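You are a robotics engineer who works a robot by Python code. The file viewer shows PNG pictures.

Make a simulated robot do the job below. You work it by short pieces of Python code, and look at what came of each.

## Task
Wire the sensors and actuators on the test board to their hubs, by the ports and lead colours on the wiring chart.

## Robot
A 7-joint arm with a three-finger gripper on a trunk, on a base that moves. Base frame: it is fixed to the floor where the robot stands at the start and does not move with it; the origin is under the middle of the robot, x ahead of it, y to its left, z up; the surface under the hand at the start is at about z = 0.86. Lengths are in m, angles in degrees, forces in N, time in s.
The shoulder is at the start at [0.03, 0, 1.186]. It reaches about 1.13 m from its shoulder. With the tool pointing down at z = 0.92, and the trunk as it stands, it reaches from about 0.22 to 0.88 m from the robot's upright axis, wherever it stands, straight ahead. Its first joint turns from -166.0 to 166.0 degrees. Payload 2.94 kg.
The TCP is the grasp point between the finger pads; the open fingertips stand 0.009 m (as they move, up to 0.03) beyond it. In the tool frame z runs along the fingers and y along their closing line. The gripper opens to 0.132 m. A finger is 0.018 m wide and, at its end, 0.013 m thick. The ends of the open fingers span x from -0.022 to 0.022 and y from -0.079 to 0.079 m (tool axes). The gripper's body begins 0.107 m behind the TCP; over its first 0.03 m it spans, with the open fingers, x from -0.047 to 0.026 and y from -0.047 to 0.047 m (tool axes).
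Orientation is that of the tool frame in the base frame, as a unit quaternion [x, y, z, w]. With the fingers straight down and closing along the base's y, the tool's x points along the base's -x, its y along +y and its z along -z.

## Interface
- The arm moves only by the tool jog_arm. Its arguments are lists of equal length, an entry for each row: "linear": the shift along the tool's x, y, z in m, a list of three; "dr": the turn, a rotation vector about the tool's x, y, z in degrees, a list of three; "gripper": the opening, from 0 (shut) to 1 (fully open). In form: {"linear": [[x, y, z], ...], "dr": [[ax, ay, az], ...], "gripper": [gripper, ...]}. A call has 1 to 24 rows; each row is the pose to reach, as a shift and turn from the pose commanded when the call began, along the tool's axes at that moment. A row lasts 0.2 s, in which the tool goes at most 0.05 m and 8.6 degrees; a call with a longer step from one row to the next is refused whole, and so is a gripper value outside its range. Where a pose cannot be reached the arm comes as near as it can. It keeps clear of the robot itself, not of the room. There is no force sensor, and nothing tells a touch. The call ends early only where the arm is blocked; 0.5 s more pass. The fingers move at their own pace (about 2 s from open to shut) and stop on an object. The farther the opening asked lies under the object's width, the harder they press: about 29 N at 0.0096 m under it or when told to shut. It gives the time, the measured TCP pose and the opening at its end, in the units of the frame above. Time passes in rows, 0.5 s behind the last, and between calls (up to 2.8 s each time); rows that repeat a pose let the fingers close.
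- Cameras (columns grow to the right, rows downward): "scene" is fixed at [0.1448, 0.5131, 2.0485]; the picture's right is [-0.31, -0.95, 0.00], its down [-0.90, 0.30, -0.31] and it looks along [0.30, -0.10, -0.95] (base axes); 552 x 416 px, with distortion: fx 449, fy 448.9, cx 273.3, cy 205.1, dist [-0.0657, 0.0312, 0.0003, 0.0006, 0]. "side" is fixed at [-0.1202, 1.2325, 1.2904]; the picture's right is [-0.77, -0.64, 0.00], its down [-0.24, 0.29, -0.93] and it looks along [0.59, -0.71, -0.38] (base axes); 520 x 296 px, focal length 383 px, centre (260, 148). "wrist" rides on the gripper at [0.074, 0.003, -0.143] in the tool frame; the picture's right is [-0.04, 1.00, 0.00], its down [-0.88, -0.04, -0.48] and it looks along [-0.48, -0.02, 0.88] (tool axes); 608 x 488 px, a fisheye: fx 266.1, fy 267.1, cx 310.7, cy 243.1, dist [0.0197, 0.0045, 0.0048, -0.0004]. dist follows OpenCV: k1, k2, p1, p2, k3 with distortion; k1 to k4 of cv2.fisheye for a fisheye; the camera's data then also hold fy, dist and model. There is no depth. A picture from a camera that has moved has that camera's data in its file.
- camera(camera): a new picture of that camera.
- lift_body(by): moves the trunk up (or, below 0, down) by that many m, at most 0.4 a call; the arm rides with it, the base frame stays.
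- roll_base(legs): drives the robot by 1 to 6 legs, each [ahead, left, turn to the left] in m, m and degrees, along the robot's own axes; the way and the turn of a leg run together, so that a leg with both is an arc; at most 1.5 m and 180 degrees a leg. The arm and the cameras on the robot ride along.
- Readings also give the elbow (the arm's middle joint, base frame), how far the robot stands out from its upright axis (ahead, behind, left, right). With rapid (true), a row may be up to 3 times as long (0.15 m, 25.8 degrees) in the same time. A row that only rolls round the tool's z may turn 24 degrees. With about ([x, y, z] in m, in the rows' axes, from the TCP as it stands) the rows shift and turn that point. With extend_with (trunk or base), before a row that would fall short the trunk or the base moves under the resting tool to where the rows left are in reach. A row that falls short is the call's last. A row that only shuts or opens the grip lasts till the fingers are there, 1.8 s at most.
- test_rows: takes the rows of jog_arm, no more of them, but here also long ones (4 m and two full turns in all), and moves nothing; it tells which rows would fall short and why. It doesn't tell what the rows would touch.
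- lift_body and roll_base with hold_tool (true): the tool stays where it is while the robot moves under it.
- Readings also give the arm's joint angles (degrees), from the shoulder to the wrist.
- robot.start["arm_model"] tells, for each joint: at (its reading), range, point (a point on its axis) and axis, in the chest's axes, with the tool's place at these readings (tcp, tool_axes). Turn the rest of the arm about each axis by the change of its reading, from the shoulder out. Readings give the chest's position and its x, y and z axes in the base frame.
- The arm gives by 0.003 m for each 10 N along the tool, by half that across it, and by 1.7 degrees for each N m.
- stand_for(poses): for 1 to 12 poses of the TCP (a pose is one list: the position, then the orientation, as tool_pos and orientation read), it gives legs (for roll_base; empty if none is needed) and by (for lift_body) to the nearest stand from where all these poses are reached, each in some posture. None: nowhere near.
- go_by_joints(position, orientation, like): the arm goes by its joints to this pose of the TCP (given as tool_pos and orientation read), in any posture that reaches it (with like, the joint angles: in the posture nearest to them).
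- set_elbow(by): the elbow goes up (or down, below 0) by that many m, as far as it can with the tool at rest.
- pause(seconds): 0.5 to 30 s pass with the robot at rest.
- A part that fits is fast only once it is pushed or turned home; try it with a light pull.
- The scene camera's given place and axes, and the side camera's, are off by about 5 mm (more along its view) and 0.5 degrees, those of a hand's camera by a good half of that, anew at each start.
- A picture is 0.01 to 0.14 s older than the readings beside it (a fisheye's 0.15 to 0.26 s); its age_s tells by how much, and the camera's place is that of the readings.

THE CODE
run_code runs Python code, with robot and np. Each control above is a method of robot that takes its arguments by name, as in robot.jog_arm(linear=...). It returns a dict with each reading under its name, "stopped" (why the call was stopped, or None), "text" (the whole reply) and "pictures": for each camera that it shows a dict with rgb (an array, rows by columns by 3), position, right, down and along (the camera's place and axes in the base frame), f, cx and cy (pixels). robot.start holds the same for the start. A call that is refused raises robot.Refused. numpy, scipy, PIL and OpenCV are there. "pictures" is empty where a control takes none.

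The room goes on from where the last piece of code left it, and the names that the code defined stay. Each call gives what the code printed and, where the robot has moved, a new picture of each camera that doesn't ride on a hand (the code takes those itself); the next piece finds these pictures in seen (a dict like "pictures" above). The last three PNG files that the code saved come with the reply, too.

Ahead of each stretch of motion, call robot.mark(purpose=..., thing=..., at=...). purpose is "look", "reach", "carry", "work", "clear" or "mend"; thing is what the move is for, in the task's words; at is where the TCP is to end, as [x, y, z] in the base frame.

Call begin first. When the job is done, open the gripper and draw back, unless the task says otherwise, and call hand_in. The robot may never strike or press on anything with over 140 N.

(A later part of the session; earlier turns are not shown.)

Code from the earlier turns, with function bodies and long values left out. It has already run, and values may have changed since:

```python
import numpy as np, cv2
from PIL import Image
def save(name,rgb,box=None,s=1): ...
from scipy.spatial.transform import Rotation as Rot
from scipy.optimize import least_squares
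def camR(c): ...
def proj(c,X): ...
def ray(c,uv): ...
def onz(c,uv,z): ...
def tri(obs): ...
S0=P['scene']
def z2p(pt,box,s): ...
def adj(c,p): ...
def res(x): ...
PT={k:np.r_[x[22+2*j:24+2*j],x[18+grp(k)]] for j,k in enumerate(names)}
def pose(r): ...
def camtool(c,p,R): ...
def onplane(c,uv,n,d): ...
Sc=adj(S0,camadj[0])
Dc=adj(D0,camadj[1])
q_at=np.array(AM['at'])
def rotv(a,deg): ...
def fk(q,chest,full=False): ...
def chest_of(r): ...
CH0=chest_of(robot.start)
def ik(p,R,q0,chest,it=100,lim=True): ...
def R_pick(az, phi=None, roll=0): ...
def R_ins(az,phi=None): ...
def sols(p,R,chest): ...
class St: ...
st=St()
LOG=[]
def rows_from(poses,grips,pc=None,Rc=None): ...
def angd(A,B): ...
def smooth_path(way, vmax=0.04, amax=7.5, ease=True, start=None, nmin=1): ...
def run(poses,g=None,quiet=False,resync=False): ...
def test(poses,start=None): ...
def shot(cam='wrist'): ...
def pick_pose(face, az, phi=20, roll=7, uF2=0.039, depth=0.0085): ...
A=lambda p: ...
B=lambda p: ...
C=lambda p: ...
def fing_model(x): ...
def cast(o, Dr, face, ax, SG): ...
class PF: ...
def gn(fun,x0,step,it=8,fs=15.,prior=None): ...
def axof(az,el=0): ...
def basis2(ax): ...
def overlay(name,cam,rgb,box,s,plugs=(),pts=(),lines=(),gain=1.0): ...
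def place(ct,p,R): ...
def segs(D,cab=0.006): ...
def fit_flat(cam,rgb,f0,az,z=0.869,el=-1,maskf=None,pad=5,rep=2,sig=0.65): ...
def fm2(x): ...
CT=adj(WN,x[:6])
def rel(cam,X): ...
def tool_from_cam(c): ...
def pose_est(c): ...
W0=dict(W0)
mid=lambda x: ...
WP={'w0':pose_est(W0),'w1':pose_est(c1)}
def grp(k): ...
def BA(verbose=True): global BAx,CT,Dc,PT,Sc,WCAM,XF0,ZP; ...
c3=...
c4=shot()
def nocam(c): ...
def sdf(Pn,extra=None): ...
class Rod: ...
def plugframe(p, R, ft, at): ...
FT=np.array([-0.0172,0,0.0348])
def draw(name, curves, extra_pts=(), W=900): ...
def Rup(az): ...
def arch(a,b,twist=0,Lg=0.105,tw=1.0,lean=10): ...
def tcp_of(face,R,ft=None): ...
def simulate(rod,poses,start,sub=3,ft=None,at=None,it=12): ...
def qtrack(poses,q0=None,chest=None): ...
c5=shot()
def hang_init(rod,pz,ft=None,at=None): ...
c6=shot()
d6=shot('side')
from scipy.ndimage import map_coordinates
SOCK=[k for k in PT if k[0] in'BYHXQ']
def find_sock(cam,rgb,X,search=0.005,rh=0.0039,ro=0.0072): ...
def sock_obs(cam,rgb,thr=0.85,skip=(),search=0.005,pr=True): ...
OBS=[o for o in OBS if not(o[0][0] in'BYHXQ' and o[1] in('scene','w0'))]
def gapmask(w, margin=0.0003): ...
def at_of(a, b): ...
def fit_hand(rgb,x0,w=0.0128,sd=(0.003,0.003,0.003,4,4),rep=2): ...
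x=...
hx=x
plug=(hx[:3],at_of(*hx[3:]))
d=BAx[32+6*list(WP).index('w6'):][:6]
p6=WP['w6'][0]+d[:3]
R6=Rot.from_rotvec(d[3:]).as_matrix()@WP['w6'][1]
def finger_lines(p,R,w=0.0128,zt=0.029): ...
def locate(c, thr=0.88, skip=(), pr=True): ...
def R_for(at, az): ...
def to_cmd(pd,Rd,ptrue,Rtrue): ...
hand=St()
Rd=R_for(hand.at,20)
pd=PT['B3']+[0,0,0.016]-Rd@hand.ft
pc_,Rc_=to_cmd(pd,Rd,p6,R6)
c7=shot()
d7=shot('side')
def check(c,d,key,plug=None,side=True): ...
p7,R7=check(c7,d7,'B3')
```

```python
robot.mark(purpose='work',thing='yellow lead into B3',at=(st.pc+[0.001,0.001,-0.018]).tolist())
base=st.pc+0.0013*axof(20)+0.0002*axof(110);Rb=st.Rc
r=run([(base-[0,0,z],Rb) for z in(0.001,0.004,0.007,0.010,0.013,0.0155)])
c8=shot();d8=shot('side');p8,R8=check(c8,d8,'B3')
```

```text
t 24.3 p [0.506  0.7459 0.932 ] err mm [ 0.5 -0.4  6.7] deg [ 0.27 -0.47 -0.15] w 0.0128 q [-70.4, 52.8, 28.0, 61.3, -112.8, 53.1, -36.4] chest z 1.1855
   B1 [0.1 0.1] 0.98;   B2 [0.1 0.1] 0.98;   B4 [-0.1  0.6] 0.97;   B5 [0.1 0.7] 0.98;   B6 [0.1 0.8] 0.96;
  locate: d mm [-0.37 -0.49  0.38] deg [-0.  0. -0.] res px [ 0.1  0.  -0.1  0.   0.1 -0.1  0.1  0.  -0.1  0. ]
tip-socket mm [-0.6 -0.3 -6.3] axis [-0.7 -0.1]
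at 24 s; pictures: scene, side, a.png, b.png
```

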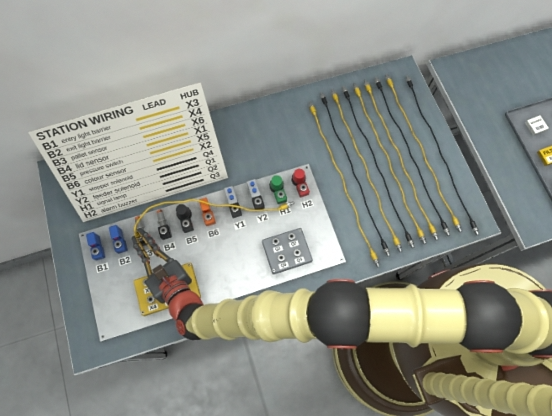

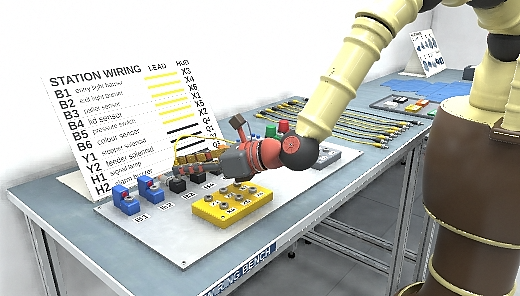

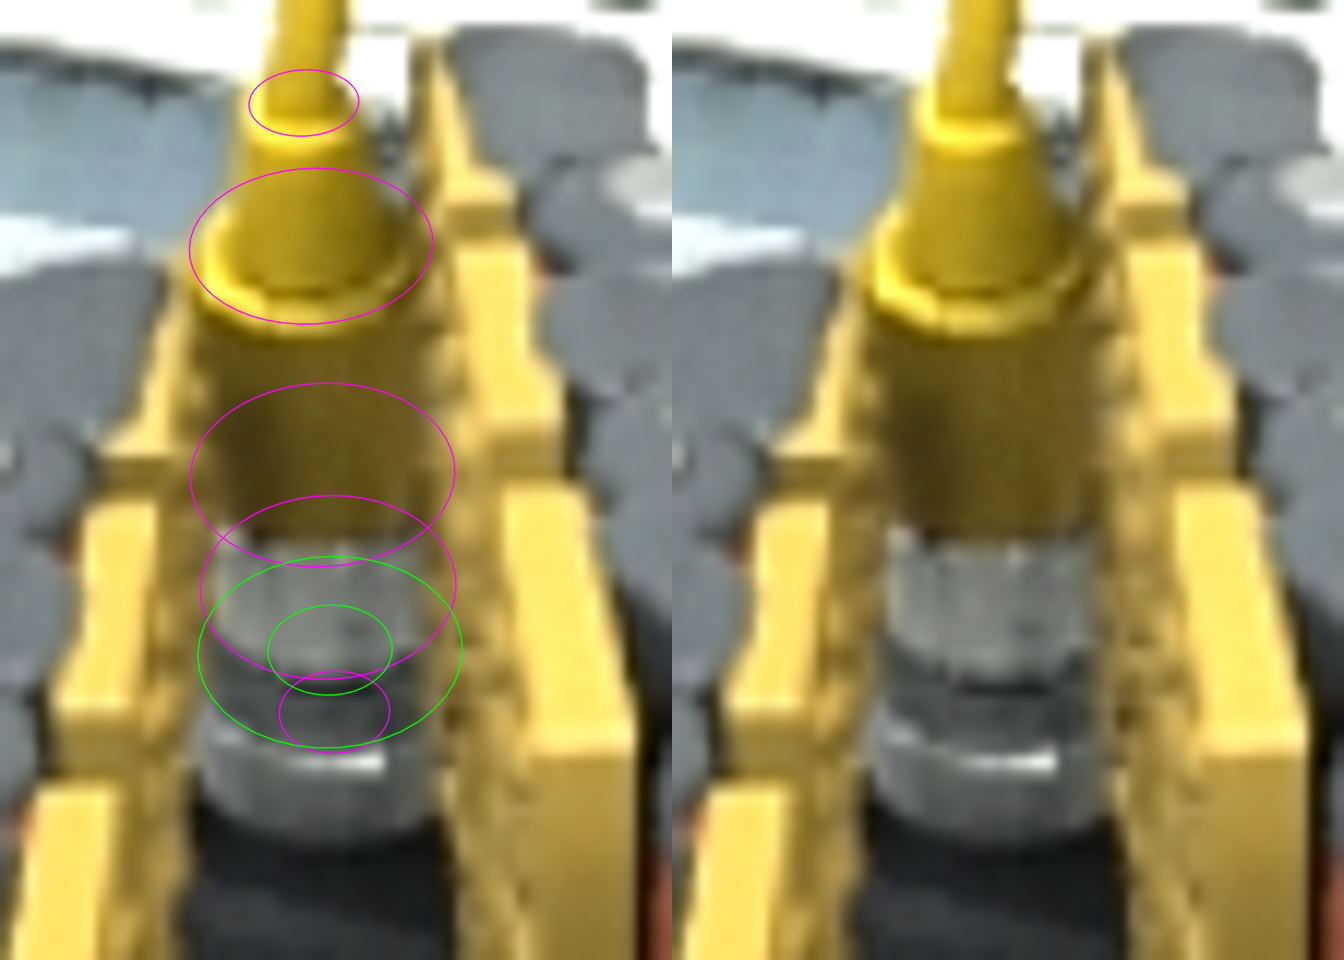

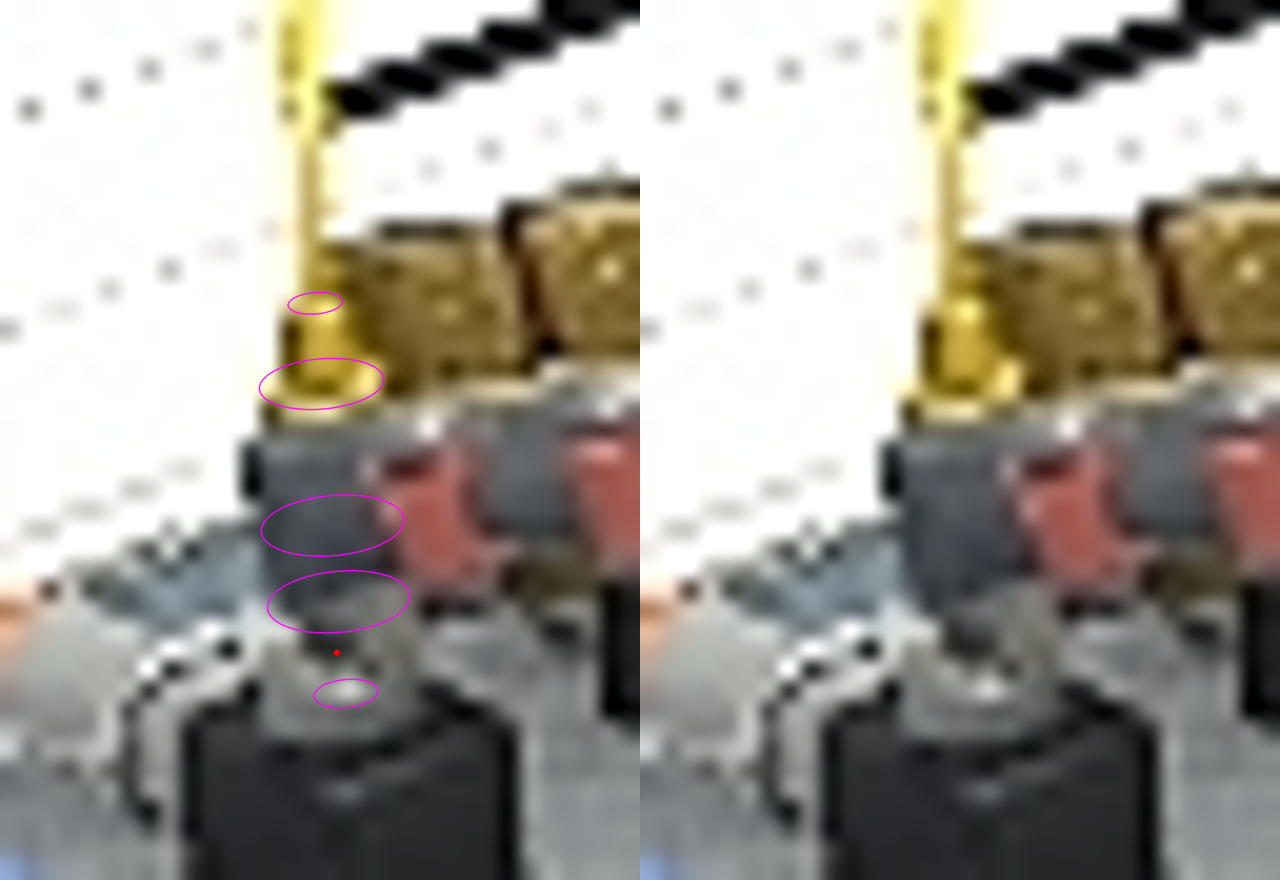

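```python
r=run([(base-[0,0,z],Rb) for z in(0.017,0.0185)])
c9=shot();d9=shot('side');p9,R9=check(c9,d9,'B3')
```

```text
t 25.2 p [0.5055 0.7438 0.9313] err mm [-0.  -2.5  9. ] deg [ 0.4  -0.78 -0.23] w 0.0128 q [-70.4, 53.3, 27.9, 61.0, -112.8, 53.3, -36.4] chest z 1.1849
   B1 [0.  0.3] 0.98;   B2 [-0.   0.1] 0.98;   B4 [-0.2 -0. ] 0.97;   B5 [-0.1 -0.1] 0.97;   B6 [-0.1 -0.2] 0.96;
  locate: d mm [ 0.22  0.04 -0.18] deg [-0.01 -0.    0.01] res px [ 0.   0.1 -0.1 -0.   0.  -0.1  0.   0.  -0.   0. ]
tip-socket mm [-0.6 -0.3 -7.2] axis [-1.  -0.1]
at 25 s; pictures: scene, side, a.png, b.png
```

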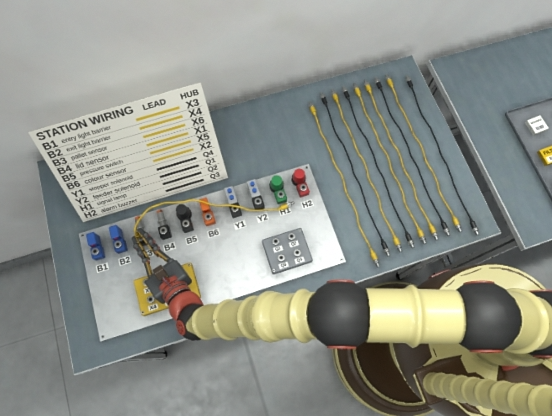

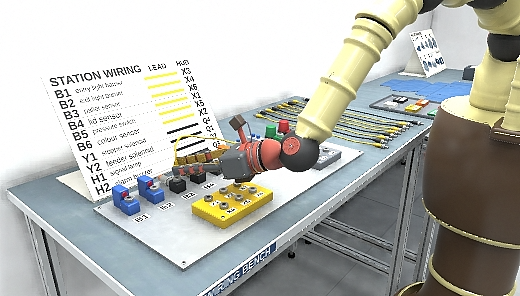

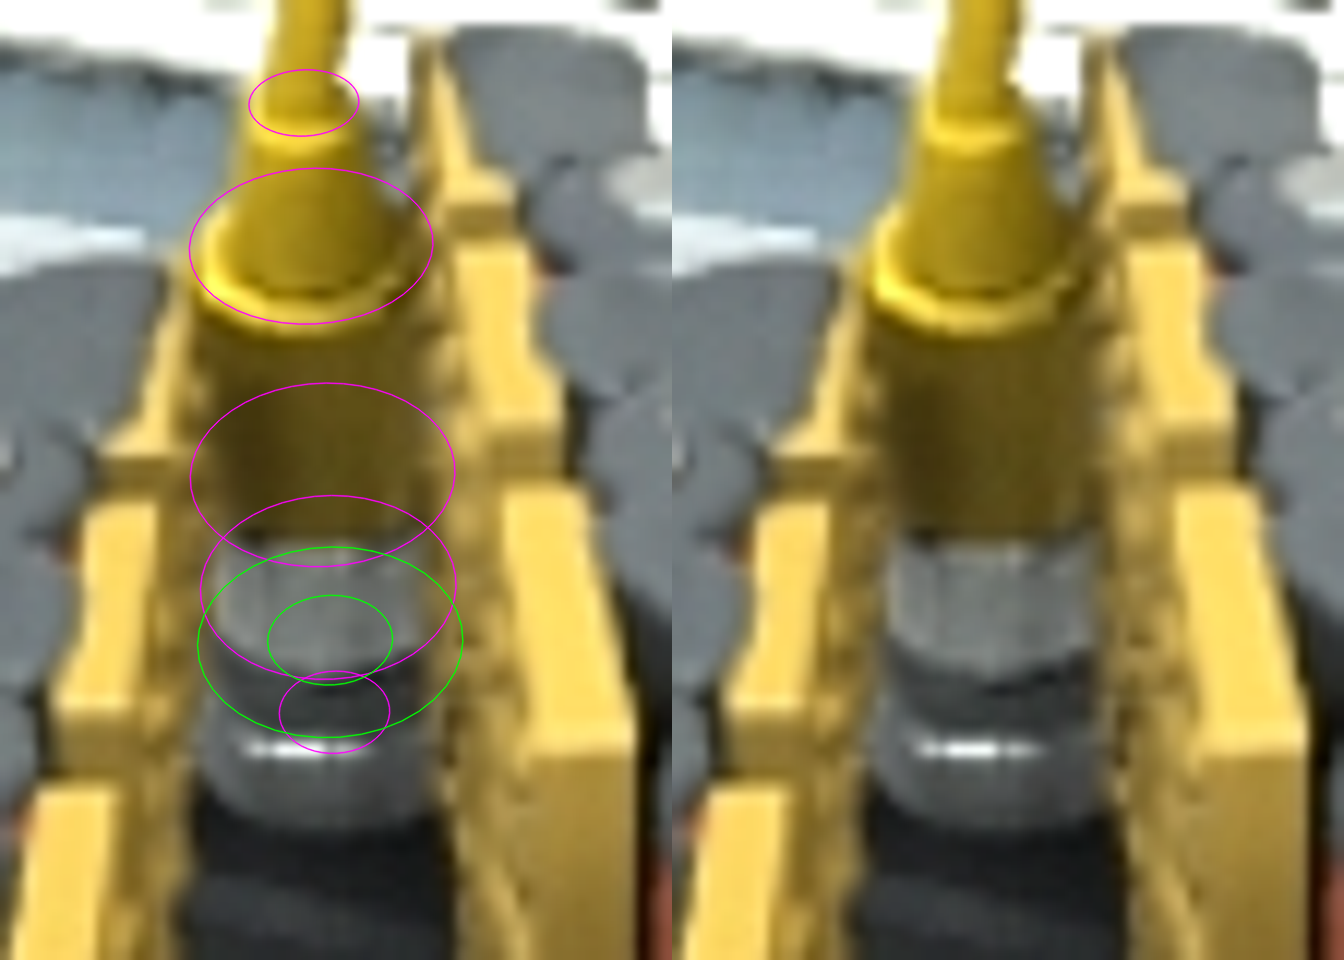

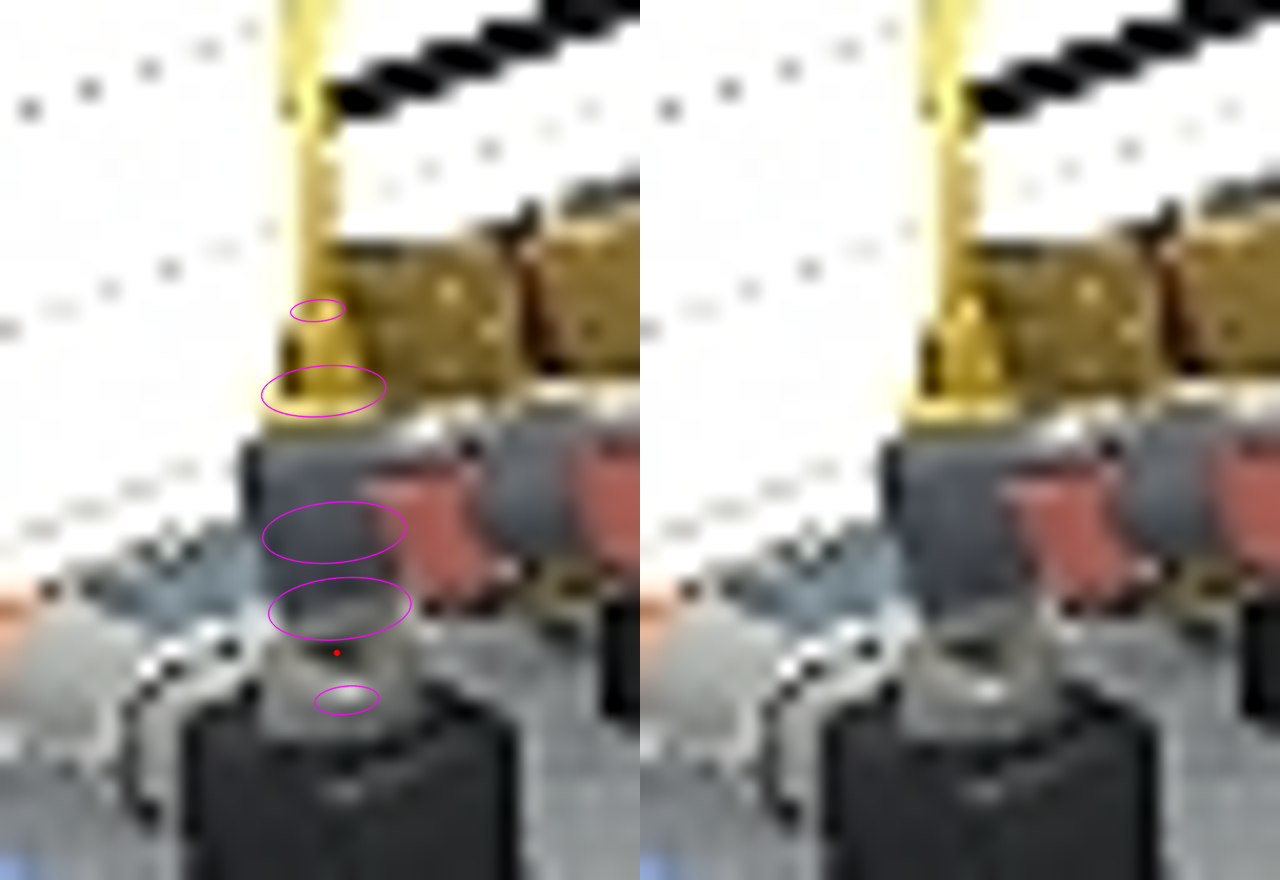

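```python
r=run([(base-[0,0,z],Rb) for z in(0.0205,0.0225)])
c10=shot();d10=shot('side');p10,R10=check(c10,d10,'B3')
ch=chest_of(c7['r']);q7=np.array(c7['r']['joint angles']);pp,RR,pts_,axs=fk(q7,ch,True);tip=pp+RR@hand.ft
J=np.r_[np.cross(axs,pp-pts_).T,axs.T];idx=[0,1,3,4,5,6]
dq=np.zeros(7);dq[idx]=np.degrees(np.linalg.solve(J[:,idx],np.r_[st.pc-LOG[-4][0],0,0,0]))
print('deflection',np.array(r['joint angles'])-q7-dq);print('lever',np.cross(axs,tip-pts_)[:,2])
```

```text
t 25.9 p [0.5062 0.7447 0.93  ] err mm [ 0.7 -1.6 11.7] deg [ 0.24 -0.8  -0.21] w 0.0128 q [-70.4, 53.9, 27.7, 60.5, -112.6, 53.4, -36.6] chest z 1.1853
   B1 [ 0.6 -0.5] 0.98;   B2 [ 0.8 -0.5] 0.99;   B4 [ 0.8 -0. ] 0.97;   B5 [0.9 0. ] 0.97;   B6 [1.1 0. ] 0.96;
  locate: d mm [-1.04  0.08  0.27] deg [ 0.04  0.01 -0.04] res px [ 0.1 -0.  -0.2  0.   0.1 -0.   0.  -0.  -0.   0.1]
tip-socket mm [-0.6 -0.2 -9.5] axis [-1.1 -0.1]
deflection [-0.1689  0.1901 -0.3    -0.5655  0.4589  0.5692 -0.7579]
lever [ 0.0027 -0.871  -0.6961 -0.4686 -0.1342  0.229   0.0001]
at 26 s; pictures: scene, side, a.png, b.png
```

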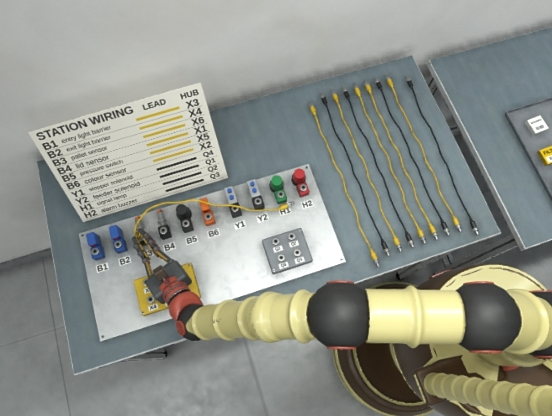

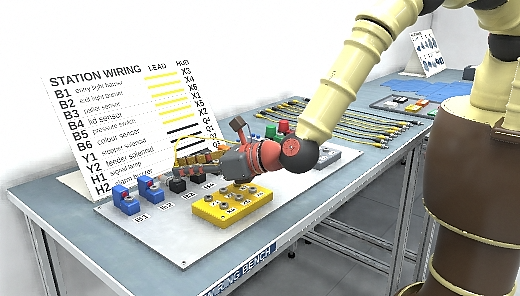

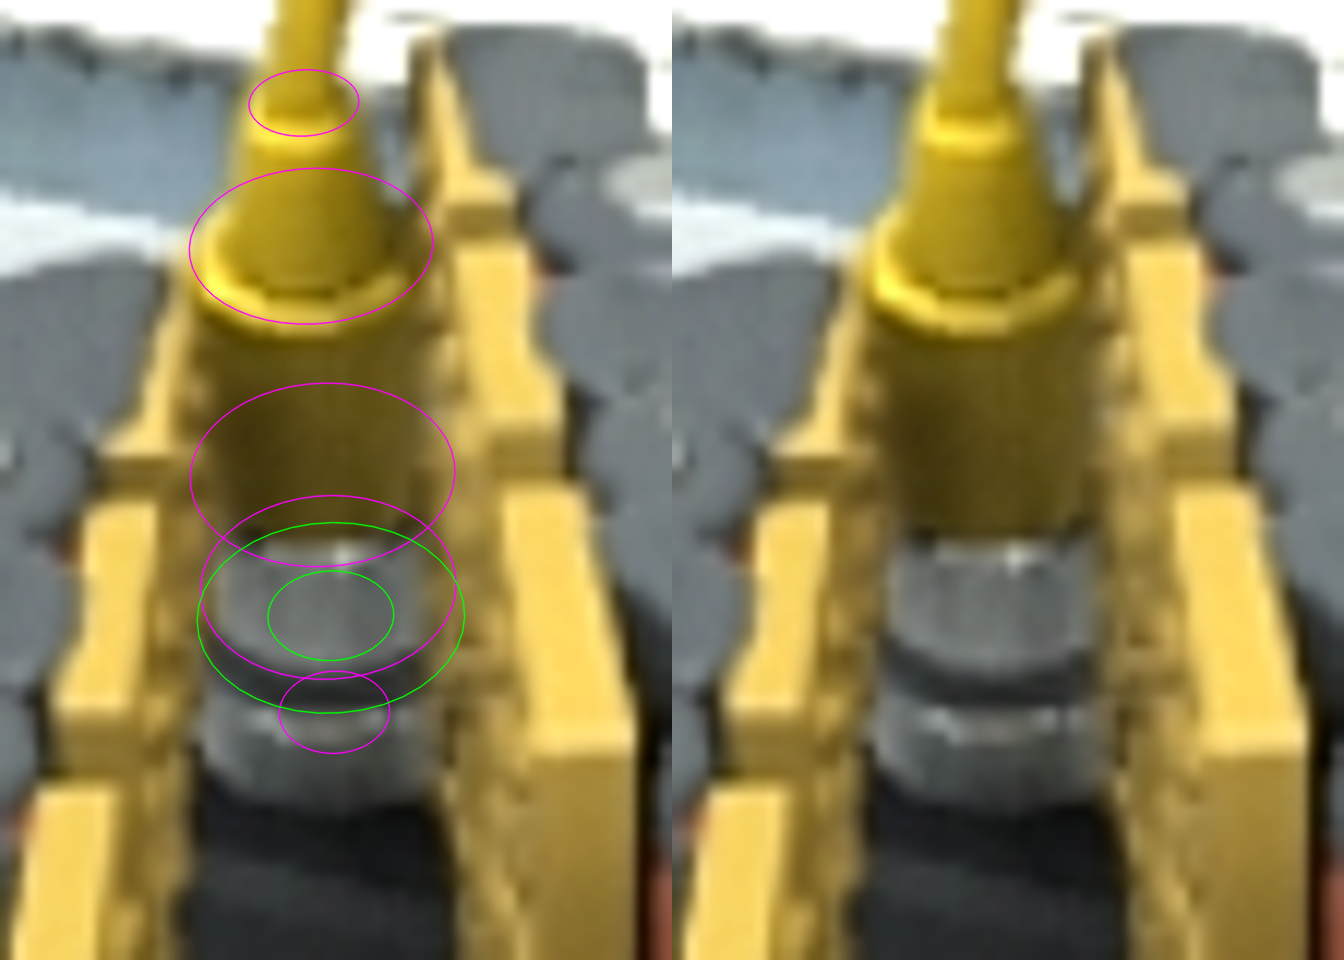

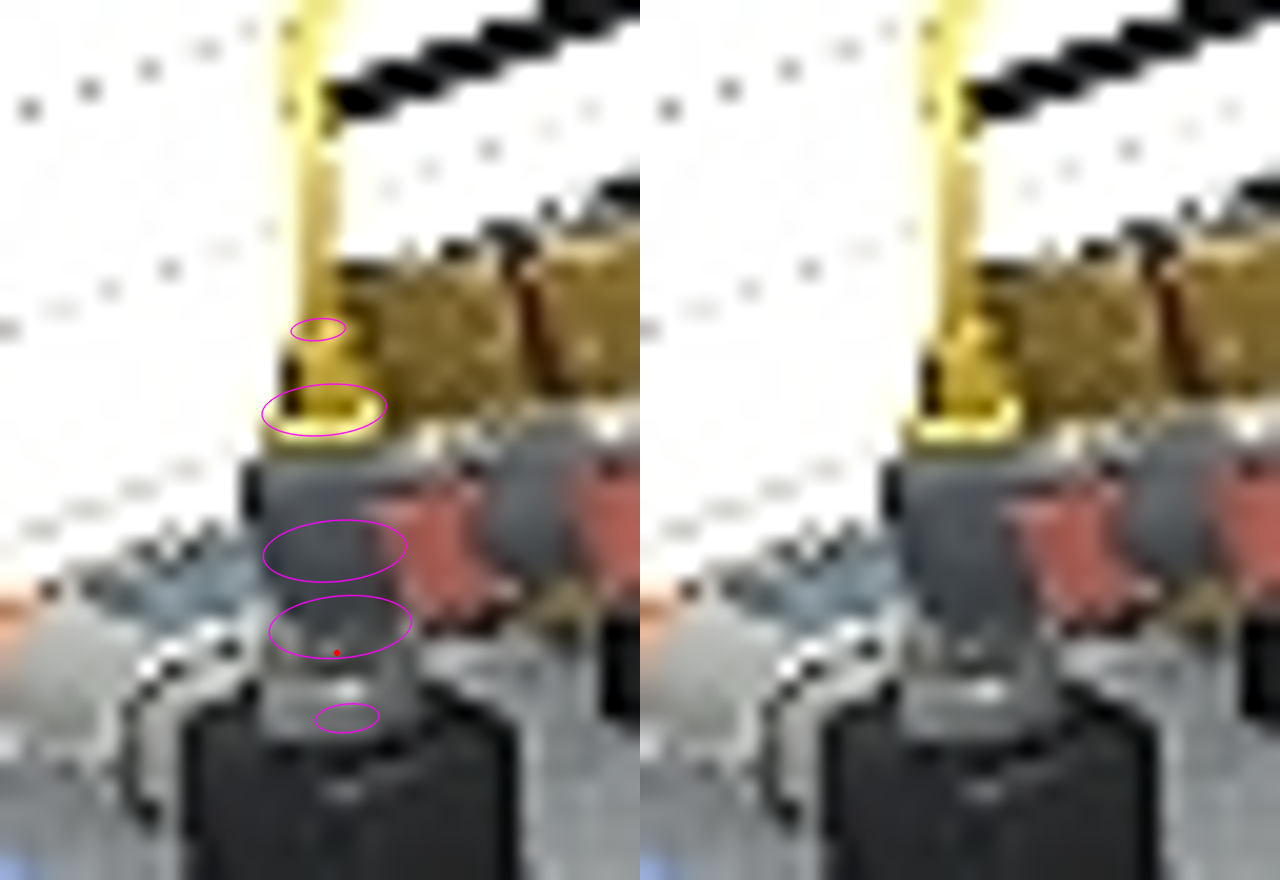

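```python
r=run([(base-[0,0,z],Rb) for z in(0.0245,0.0265,0.0285)])
c11=shot();d11=shot('side');p11,R11=check(c11,d11,'B3')
```

```text
t 26.9 p [0.5052 0.7462 0.9284] err mm [-0.3 -0.1 16.1] deg [ 0.44 -1.28 -0.56] w 0.0128 q [-70.5, 54.7, 27.6, 59.8, -112.5, 53.9, -36.8] chest z 1.1852
   B1 [0.6 0.8] 0.97;   B2 [0.5 0.7] 0.99;   B4 [0.3 0.8] 0.97;   B5 [0.3 0.8] 0.97;   B6 [0.3 0.8] 0.96;
  locate: d mm [-0.45 -0.78  0.04] deg [-0.02  0.    0.03] res px [-0.   0.1 -0.  -0.   0.1 -0.   0.   0.  -0.   0. ]
tip-socket mm [ -0.6  -0.2 -10.4] axis [-1.5 -0.1]
at 27 s; pictures: scene, side, a.png, b.png
```

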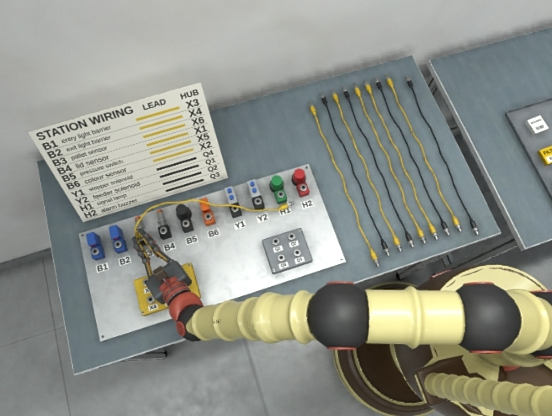

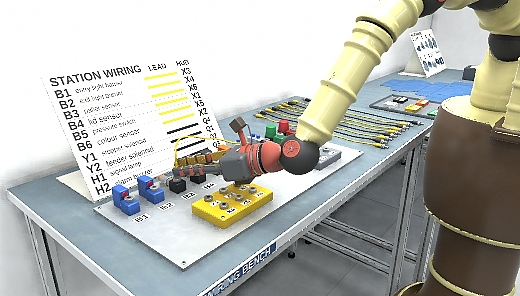

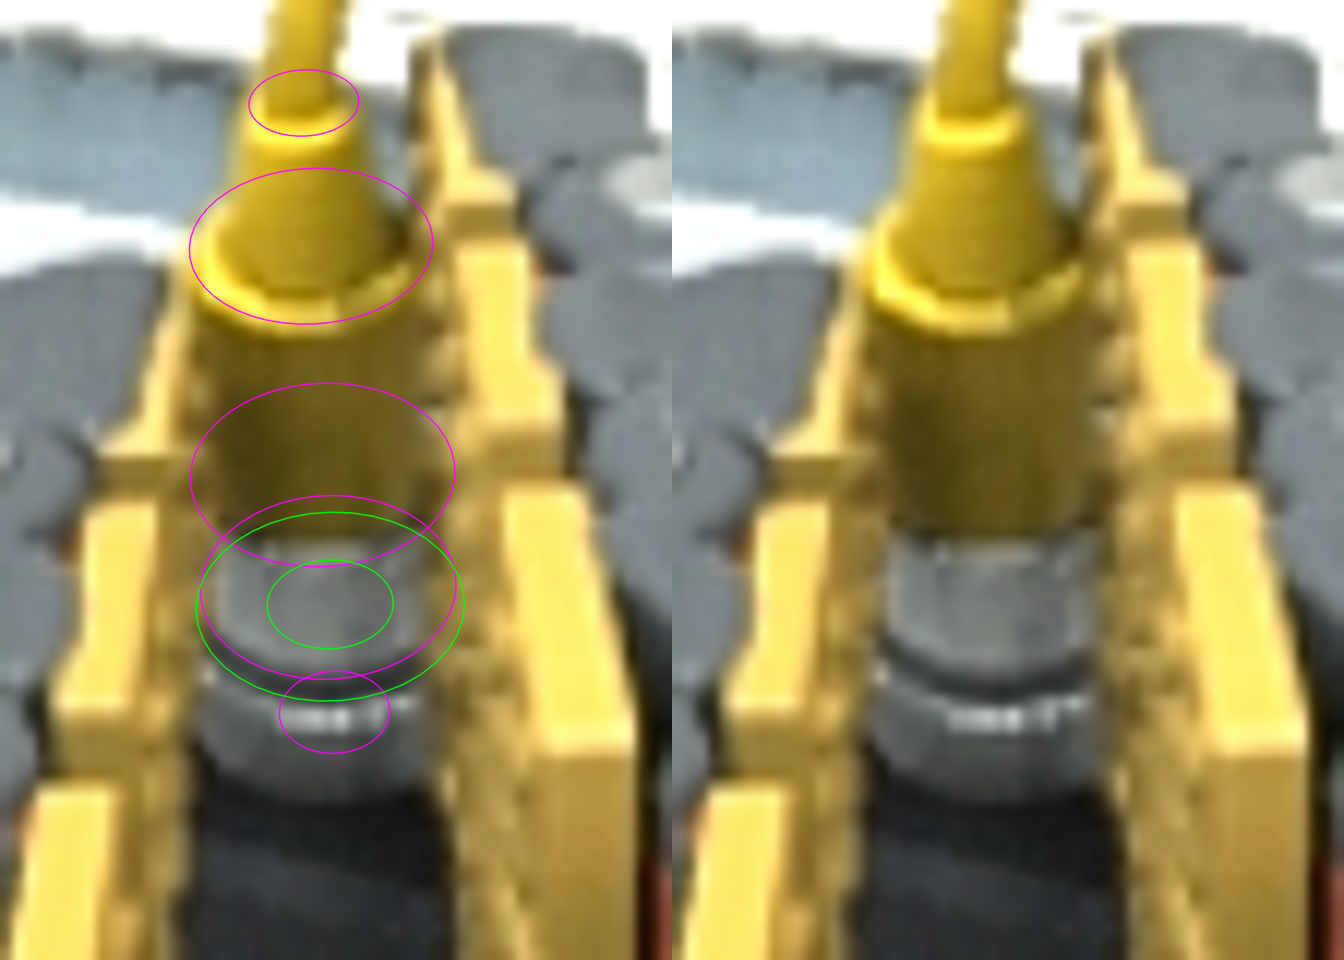

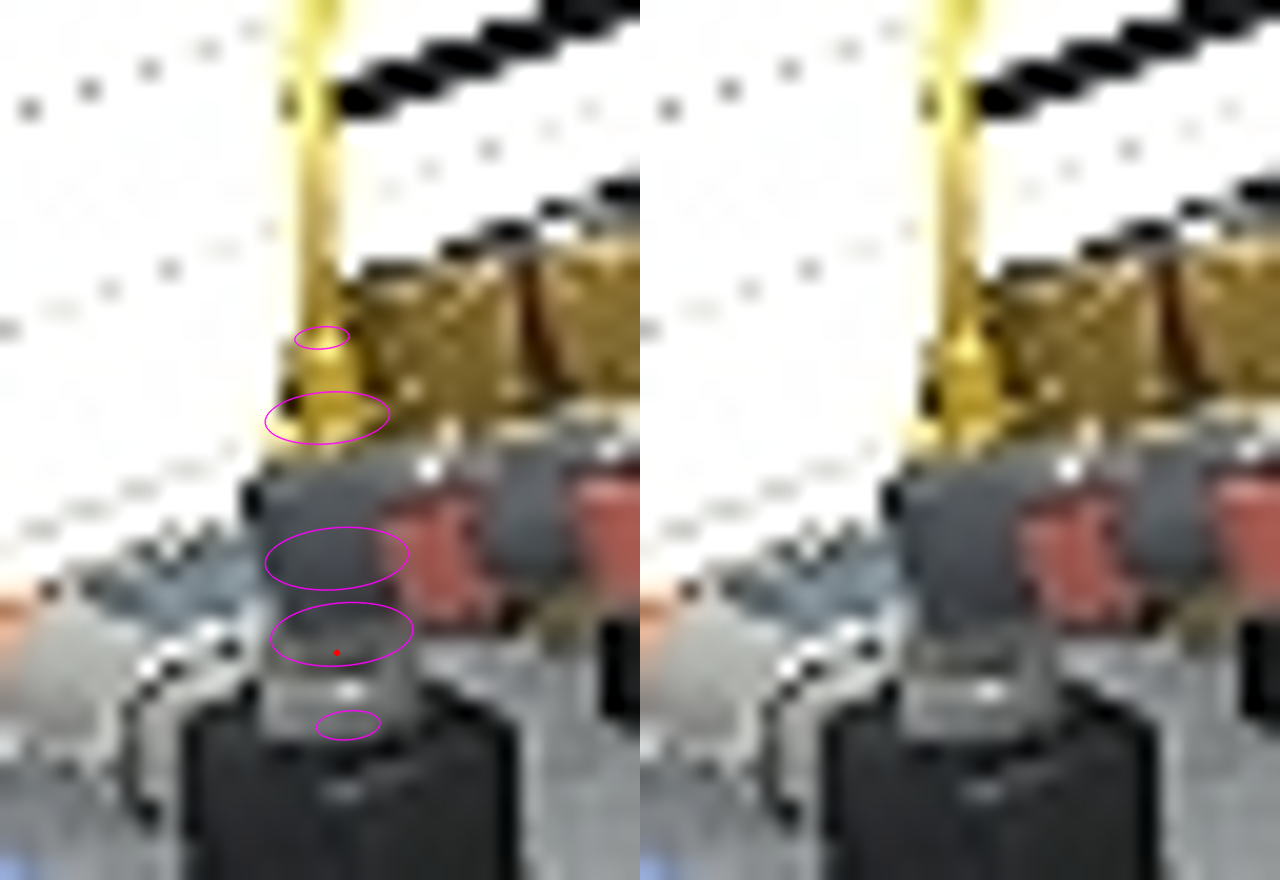

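```python
def Jat(q,ch,pt):
    pp,RR,pts_,axs=fk(q,ch,True);return np.r_[np.cross(axs,pp+RR@pt-pts_).T,axs.T]
tipt=hand.ft-0.013*hand.at
J0=Jat(q_at,CH0,np.zeros(3))
states=[(c8,p8,R8,LOG[-4]),(c9,p9,R9,LOG[-3]),(c10,p10,R10,LOG[-2]),(c11,p11,R11,LOG[-1])]
L7=LOG[-5];offp=p7-L7[0];offR=R7@L7[1].T
DX=[]
for c,p,R,L_ in states:
    pu=L_[0]+offp;Ru=offR@L_[1]
    dx=np.r_[(p+R@tipt)-(pu+Ru@tipt),Rot.from_matrix(R@Ru.T).as_rotvec()];DX.append(dx)
    print('dx mm',np.round(dx[:3]*1e3,1),'deg',np.round(np.degrees(dx[3:]),2),'in tool',np.round(np.degrees(R.T@dx[3:]),2),c['r']['chest position'],c['r']['chest axes'][2],c['r']['robot x, y, heading'])
print(c7['r']['chest position'],c7['r']['chest axes'][2])
for ks in[(1700,1700,1700,1700,1700,1700,34),(2500,2500,1500,1500,600,600,34),(2500,2500,1500,1500,200,200,34),(2500,2500,1500,1500,60,60,34)]:
    Ki=np.diag(1/np.array(ks,float));C0=J0@Ki@J0.T;print(ks,'start mm/N',np.diag(C0)[:3]*1e3,'deg/Nm',np.degrees(np.diag(C0)[3:]))
    for (c,p,R,L_),dx in zip(states,DX):
        Jt=Jat(np.array(c['r']['joint angles']),ch,tipt);Cm=Jt@Ki@Jt.T
        sg=np.r_[[0.0007]*3,[np.radians(0.08)]*3];A_=np.r_[Cm/sg[:,None],np.diag([1/50]*3+[1/0.3]*3)]
        Wr=np.linalg.lstsq(A_,np.r_[dx/sg,np.zeros(6)],rcond=None)[0];print('   F',np.round(Wr[:3],1),'M',np.round(Wr[3:],2),'res',np.round((Cm@Wr-dx)/sg,1))
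```

```text
dx mm [-0.6  0.1  6.5] deg [ 0.22 -0.54 -0.13] in tool [-0.12  0.59  0.06] [0.004, 0.0066, 1.1855] [0.0023, 0.0055, 1.0] [-0.0029, 0.0004, -0.1]
dx mm [-0.7  0.1  8.6] deg [ 0.29 -0.81 -0.17] in tool [-0.17  0.86  0.05] [0.0018, 0.0049, 1.1849] [0.0019, 0.0048, 1.0] [-0.0029, 0.0004, -0.1]
dx mm [-0.6  0.2 10.3] deg [ 0.24 -0.87 -0.26] in tool [-0.27  0.9   0.01] [0.0006, 0.004, 1.1853] [0.0011, 0.0039, 1.0] [-0.0029, 0.0004, -0.1]
dx mm [-0.6  0.2 15.4] deg [ 0.33 -1.35 -0.49] in tool [-0.52  1.37 -0.  ] [-0.0002, 0.0022, 1.1852] [0.0002, 0.0023, 1.0] [-0.0029, 0.0004, -0.1]
[0.0056, 0.0079, 1.1845] [0.0029, 0.0067, 1.0]
(1700, 1700, 1700, 1700, 1700, 1700, 34) start mm/N [0.229  0.1357 0.2974] deg/Nm [0.024  0.1318 1.7316]
   F [-27.4 -36.4  28.5] M [ 0.51  0.13 -0.21] res [ 1.4  1.3  0.6 -1.1  2.4  0.6]
   F [-36.4 -48.7  38.5] M [ 0.68  0.16 -0.27] res [ 1.9  1.7  1.2 -1.7  3.9  0.8]
   F [-43.4 -58.8  46. ] M [ 0.8   0.21 -0.32] res [ 2.2  1.5  0.9 -1.4  3.5  1.5]
   F [-65.7 -91.   70.5] M [ 1.28  0.33 -0.51] res [ 3.4  1.9  1.5 -2.   5.5  2.8]
(2500, 2500, 1500, 1500, 600, 600, 34) start mm/N [0.3284 0.1519 0.2886] deg/Nm [0.0631 0.1912 1.7441]
   F [-28.  -27.1  25.1] M [ 0.31  0.08 -0.11] res [ 0.5  1.3 -0.  -0.7  0.6 -0.6]
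   F [-37.5 -36.7  34.1] M [ 0.41  0.07 -0.14] res [ 0.6  1.8  0.4 -1.2  1.3 -1. ]
   F [-43.3 -43.   39.7] M [ 0.45  0.13 -0.17] res [ 0.7  1.6 -0.2 -0.8  0.6 -0.6]
   F [-65.1 -66.1  60.3] M [ 0.72  0.2  -0.27] res [ 1.1  1.9 -0.1 -1.   0.9 -0.4]
(2500, 2500, 1500, 1500, 200, 200, 34) start mm/N [0.5654 0.303  0.2886] deg/Nm [0.184  0.3803 1.8161]
   F [-19.8 -12.8  14.8] M [ 0.07  0.05 -0.02] res [ 0.3  1.4 -0.9 -0.2 -0.5 -0.7]
   F [-26.1 -17.1  19.8] M [ 0.1   0.02 -0.01] res [ 0.4  1.9 -0.8 -0.4 -0.2 -1.1]
   F [-30.1 -19.9  23. ] M [ 0.05  0.11 -0.03] res [ 0.4  1.7 -1.6  0.1 -1.1 -0.8]
   F [-44.6 -30.2  34.4] M [ 0.08  0.18 -0.07] res [ 0.5  2.1 -2.3  0.2 -1.7 -0.8]
(2500, 2500, 1500, 1500, 60, 60, 34) start mm/N [1.3949 0.8317 0.2886] deg/Nm [0.6072 1.042  2.068 ]
   F [-16.6  -7.3  10.1] M [-0.02  0.16 -0.04] res [ 0.2  1.3 -1.8  0.2 -1.1 -0.6]
   F [-21.6  -9.5  13.1] M [-0.02  0.17 -0.04] res [ 0.3  1.7 -2.   0.2 -1.2 -0.8]
   F [-25.1 -11.2  15.5] M [-0.11  0.31 -0.07] res [ 0.1  1.5 -3.   0.7 -2.  -0.5]
   F [-36.7 -16.4  22.7] M [-0.18  0.48 -0.13] res [ 0.1  1.7 -4.4  1.2 -3.1 -0.5]
at 27 s; pictures: none, as the robot has not moved
```

```python
def Cfull(q,ch,pt,ks,kb):
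    pp,RR,pts_,axs=fk(q,ch,True);X=pp+RR@pt;b=np.r_[ch[0][:2],0.03]
    ax_=np.r_[axs,[[1,0,0],[0,1,0]]];ps=np.r_[pts_,[b,b]];J=np.r_[np.cross(ax_,X-ps).T,ax_.T];Ki=np.diag(1/np.r_[ks,kb,kb])
    return J@Ki@J.T,(Ki@J.T)[7:]
def tilt(r):
    a=np.array(r['chest axes'][2])[:2];b=(np.array(r['chest position'])[:2]-r['robot x, y, heading'][:2])/1.185;return a,b
def fitk(withbase):
    def f(x):
        k=np.exp(x[:4]);ks=[k[0],k[0],k[0],k[1],k[2],k[2],34.];r=[]
        C0,_=Cfull(q_at,CH0,np.zeros(3),ks,k[3] if withbase else 1e9);d=np.diag(C0)*1e3
        r+=[(d[2]-0.3)/0.04,((d[0]+d[1])/2-0.15)/0.06,(x[1]-x[0]+0.3)/0.5,(x[2]-x[0]+1.2)/1.2]
        for i,((c,p,R,L_),dx) in enumerate(zip(states,DX)):
            Wr=x[4+6*i:10+6*i];Cm,Tb=Cfull(np.array(c['r']['joint angles']),ch,tipt,ks,k[3])
            r+=list((Cm@Wr-dx)/np.r_[[0.0008]*3,[np.radians(0.08)]*3]);t=tilt(c['r'])[0]-tilt(c7['r'])[0];th=Tb@Wr
            r+=list((np.array([th[1],-th[0]])-t)/0.0004)+list(Wr[:2]/20)+list(Wr[3:]/0.2)
        return np.array(r)
    s=least_squares(f,np.r_[np.log([2000,1500,500,3000]),np.tile([0,0,10,0,0,0],4)]);print('base in spec',withbase,np.exp(s.x[:4]),'cost',s.cost,np.round(s.fun[:4],1));print(np.round(s.x[4:].reshape(4,6),2))
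    return np.exp(s.x[:4])
KK=fitk(False);fitk(True)
for L_ in LOG: print(L_[2]['tool_pos'],tilt(L_[2]))
```

```text
base in spec False [ 2068.8465  1811.6519   340.3485 11057.9028] cost 19.166028234585454 [-1.2  2.5  0.3 -0.5]
[[ -6.73  -6.67   9.52   0.02  -0.01  -0.01]
 [ -9.95  -9.96  13.62   0.02  -0.02  -0.01]
 [-14.52 -14.33  17.16   0.03   0.01  -0.01]
 [-21.63 -22.59  26.04   0.06   0.03  -0.03]]
base in spec True [ 2414.1537  2063.3357   406.676  13548.3487] cost 23.28205488646234 [-1.7  3.2  0.3 -0.5]
[[ -8.21  -8.15  11.41   0.04   0.    -0.02]
 [-12.13 -12.14  16.33   0.05  -0.01  -0.02]
 [-17.58 -17.36  20.55   0.07   0.03  -0.03]
 [-26.2  -27.32  31.18   0.13   0.05  -0.06]]
[0.7741, 0.2161, 0.9556] (array([0.0058, 0.0024]), array([0.0089, 0.0019]))
[0.7767, 0.218, 0.8928] (array([0.0048, 0.0024]), array([0.006 , 0.0023]))
[0.7777, 0.2183, 0.8924] (array([0.0055, 0.0026]), array([0.0072, 0.002 ]))
[0.6006, 0.239, 1.1414] (array([0.0044, 0.0024]), array([0.0062, 0.002 ]))
[0.4752, 0.3864, 1.3256] (array([0.0038, 0.0043]), array([0.0062, 0.0044]))
[0.5025, 0.7441, 0.9836] (array([0.003 , 0.0066]), array([0.0072, 0.0062]))
[0.5058, 0.7441, 0.942] (array([0.0029, 0.0067]), array([0.0072, 0.0063]))
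[0.506, 0.7459, 0.932] (array([0.0023, 0.0055]), array([0.0058, 0.0052]))
[0.5055, 0.7438, 0.9313] (array([0.0019, 0.0048]), array([0.004 , 0.0038]))
[0.5062, 0.7447, 0.93] (array([0.0011, 0.0039]), array([0.003, 0.003]))
[0.5052, 0.7462, 0.9284] (array([0.0002, 0.0023]), array([0.0023, 0.0015]))
at 27 s; pictures: none, as the robot has not moved
```

```python
r=run([(base-[0,0,z],Rb) for z in(0.022,0.016,0.011)])
c12=shot();d12=shot('side');p12,R12=check(c12,d12,'B3');print(tilt(r))
```

```text
t 27.8 p [0.5057 0.7457 0.9294] err mm [ 0.2 -0.6 -0.4] deg [-0.16  0.29  0.06] w 0.0128 q [-70.3, 52.6, 28.1, 61.6, -112.4, 52.4, -36.7] chest z 1.1847
   B1 [0.8 0.8] 0.98;   B2 [1.1 0.6] 0.98;   B4 [1.6 0.2] 0.97;   B5 [ 2.  -0.2] 0.96;   B6 [ 2.4 -0.7] 0.96;
  locate: d mm [-0.87 -0.23 -0.64] deg [ 0.1   0.01 -0.17] res px [ 0.   0.  -0.  -0.1  0.  -0.1 -0.   0.  -0.   0.1]
tip-socket mm [ -1.   -0.4 -10.9] axis [0.1 0.3]
(array([0.0032, 0.0071]), array([0.0052, 0.0077]))
at 28 s; pictures: scene, side, a.png, b.png
```

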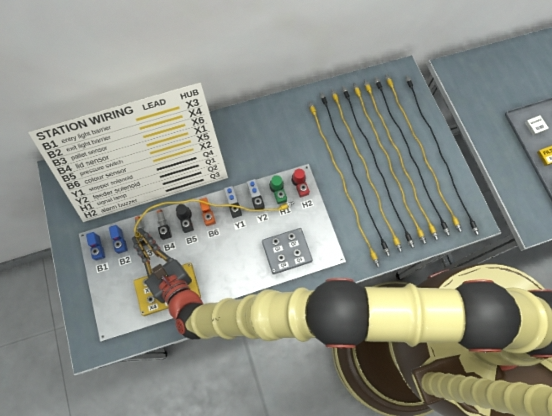

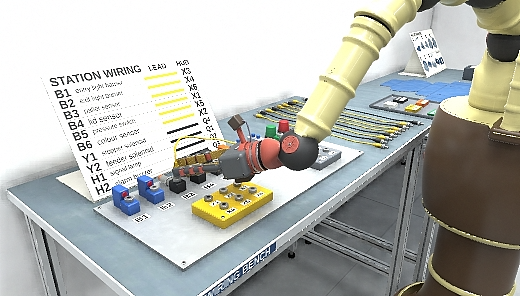

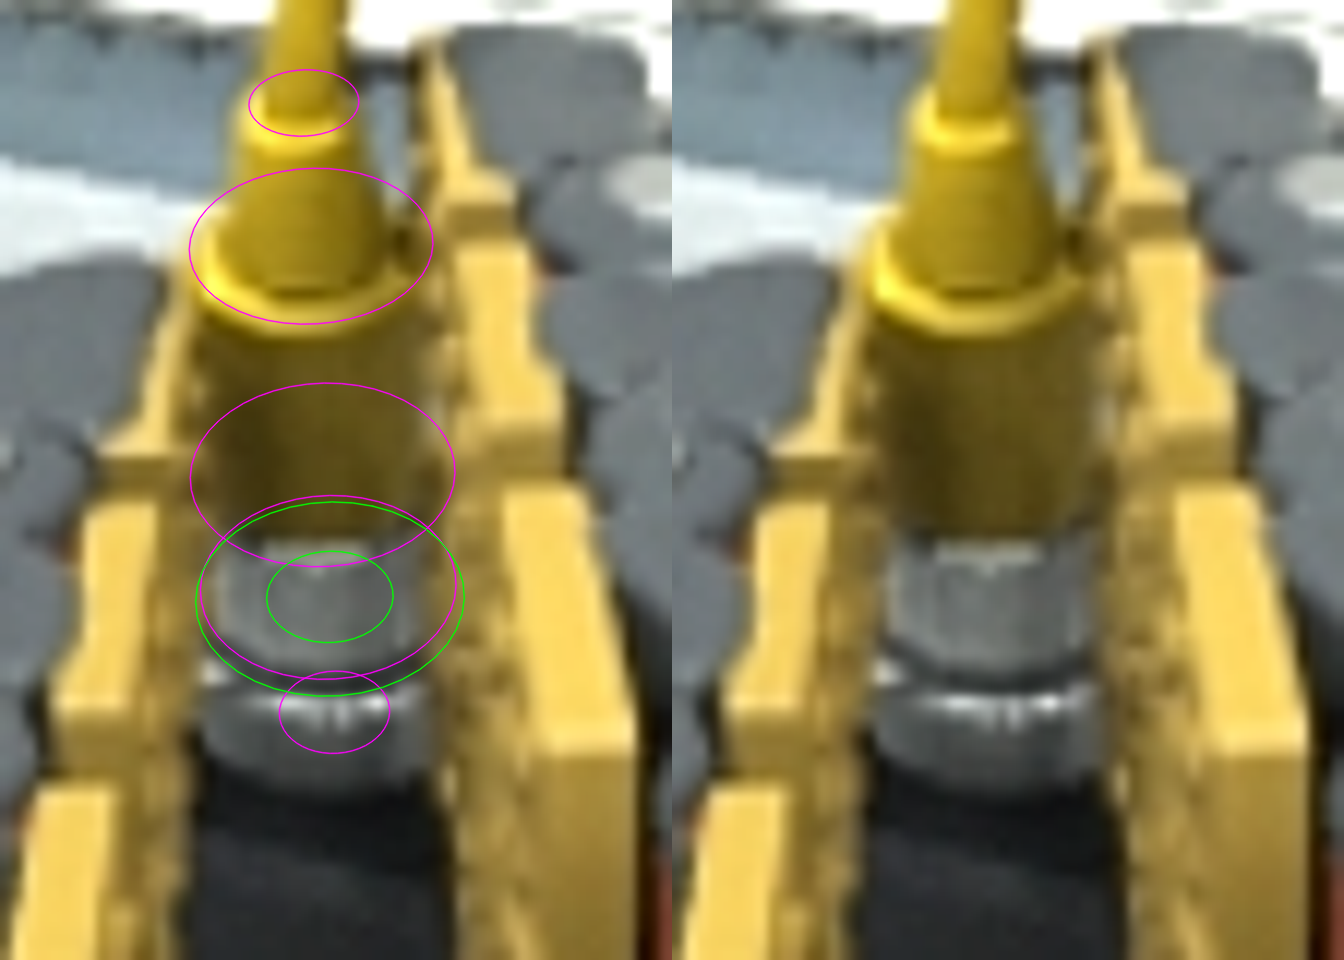

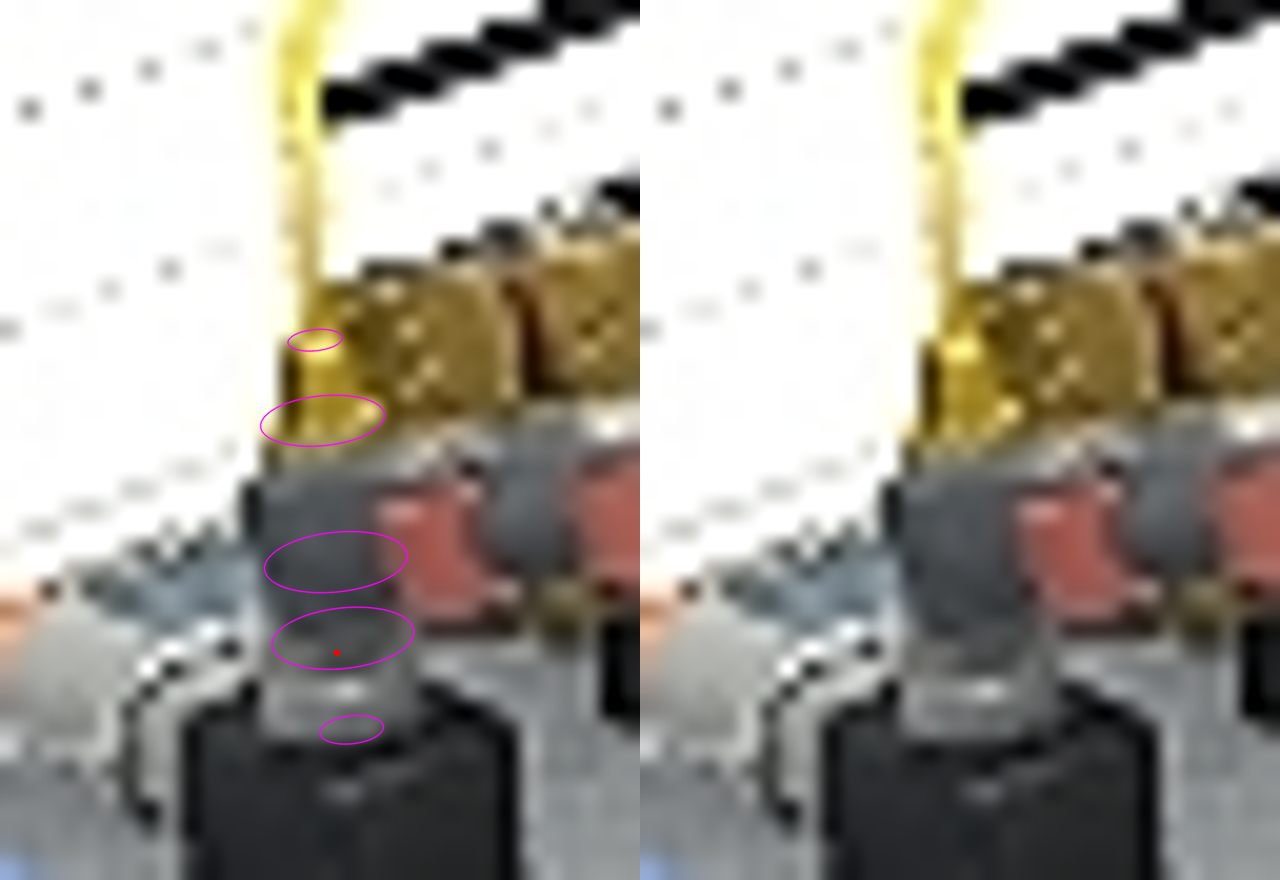

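```python
KS=[KK[0]]*3+[KK[1],KK[2],KK[2],34.];KB=KK[3]
Cm,Tb=Cfull(np.array(st.r['joint angles']),chest_of(st.r),tipt,KS,KB)
print(np.round(Cm[:3,:3]*1e3,2));print(np.round(np.degrees(Cm[3:,:3]),3));print(Tb[:,:3]*1e3)
print('20N:',Cm[:3,2]*20e3,np.degrees(Cm[3:,2])*20)
```

```text
[[ 0.44 -0.18  0.19]
 [-0.18  0.57  0.28]
 [ 0.19  0.28  1.  ]]
[[-0.001  0.058  0.058]
 [-0.025  0.005 -0.067]
 [-0.031  0.038 -0.004]]
[[ 0.     -0.0779  0.0674]
 [ 0.0779  0.     -0.0475]]
20N: [ 3.7117  5.5384 19.9964] [ 1.1633 -1.3351 -0.0789]
at 28 s; pictures: none, as the robot has not moved
```

```python
def pushed(pn,Rn,F,tip=None,q=None):
    tip=(hand.ft-0.013*hand.at) if tip is None else tip
    Cm,Tb=Cfull(np.array(st.r['joint angles']) if q is None else q,chest_of(st.r),tip,KS,KB);d=-Cm[:,2]*F
    R=Rot.from_rotvec(d[3:]).as_matrix()@Rn;return pn+Rn@tip+d[:3]-R@tip,R
neutral=(base-[0,0,0.0135],Rb)
r=run([pushed(*neutral,F) for F in(2,7,12,16)])
c13=shot();d13=shot('side');p13,R13=check(c13,d13,'B3');print(tilt(r))
```

```text
t 29.1 p [0.5059 0.744  0.9267] err mm [ 2.6  1.6 14.8] deg [ 1.15 -1.36  0.22] w 0.0128 q [-70.2, 53.2, 28.2, 61.1, -113.2, 52.7, -36.0] chest z 1.1862
   B1 [ 0.4 -0.7] 0.99;   B2 [ 0.6 -0.3] 0.98;   B4 [0.8 0.4] 0.97;   B5 [1.1 0.4] 0.96;   B6 [1.2 0.2] 0.95;
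  locate: d mm [-1.14 -0.35  0.42] deg [ 0.13  0.   -0.01] res px [-0.1 -0.  -0.1 -0.   0.2 -0.   0.   0.1 -0.1  0. ]
tip-socket mm [ -1.2  -0.5 -11.9] axis [-0.5 -0. ]
(array([0.0016, 0.0051]), array([0.0042, 0.0056]))
at 29 s; pictures: scene, side, a.png, b.png
```

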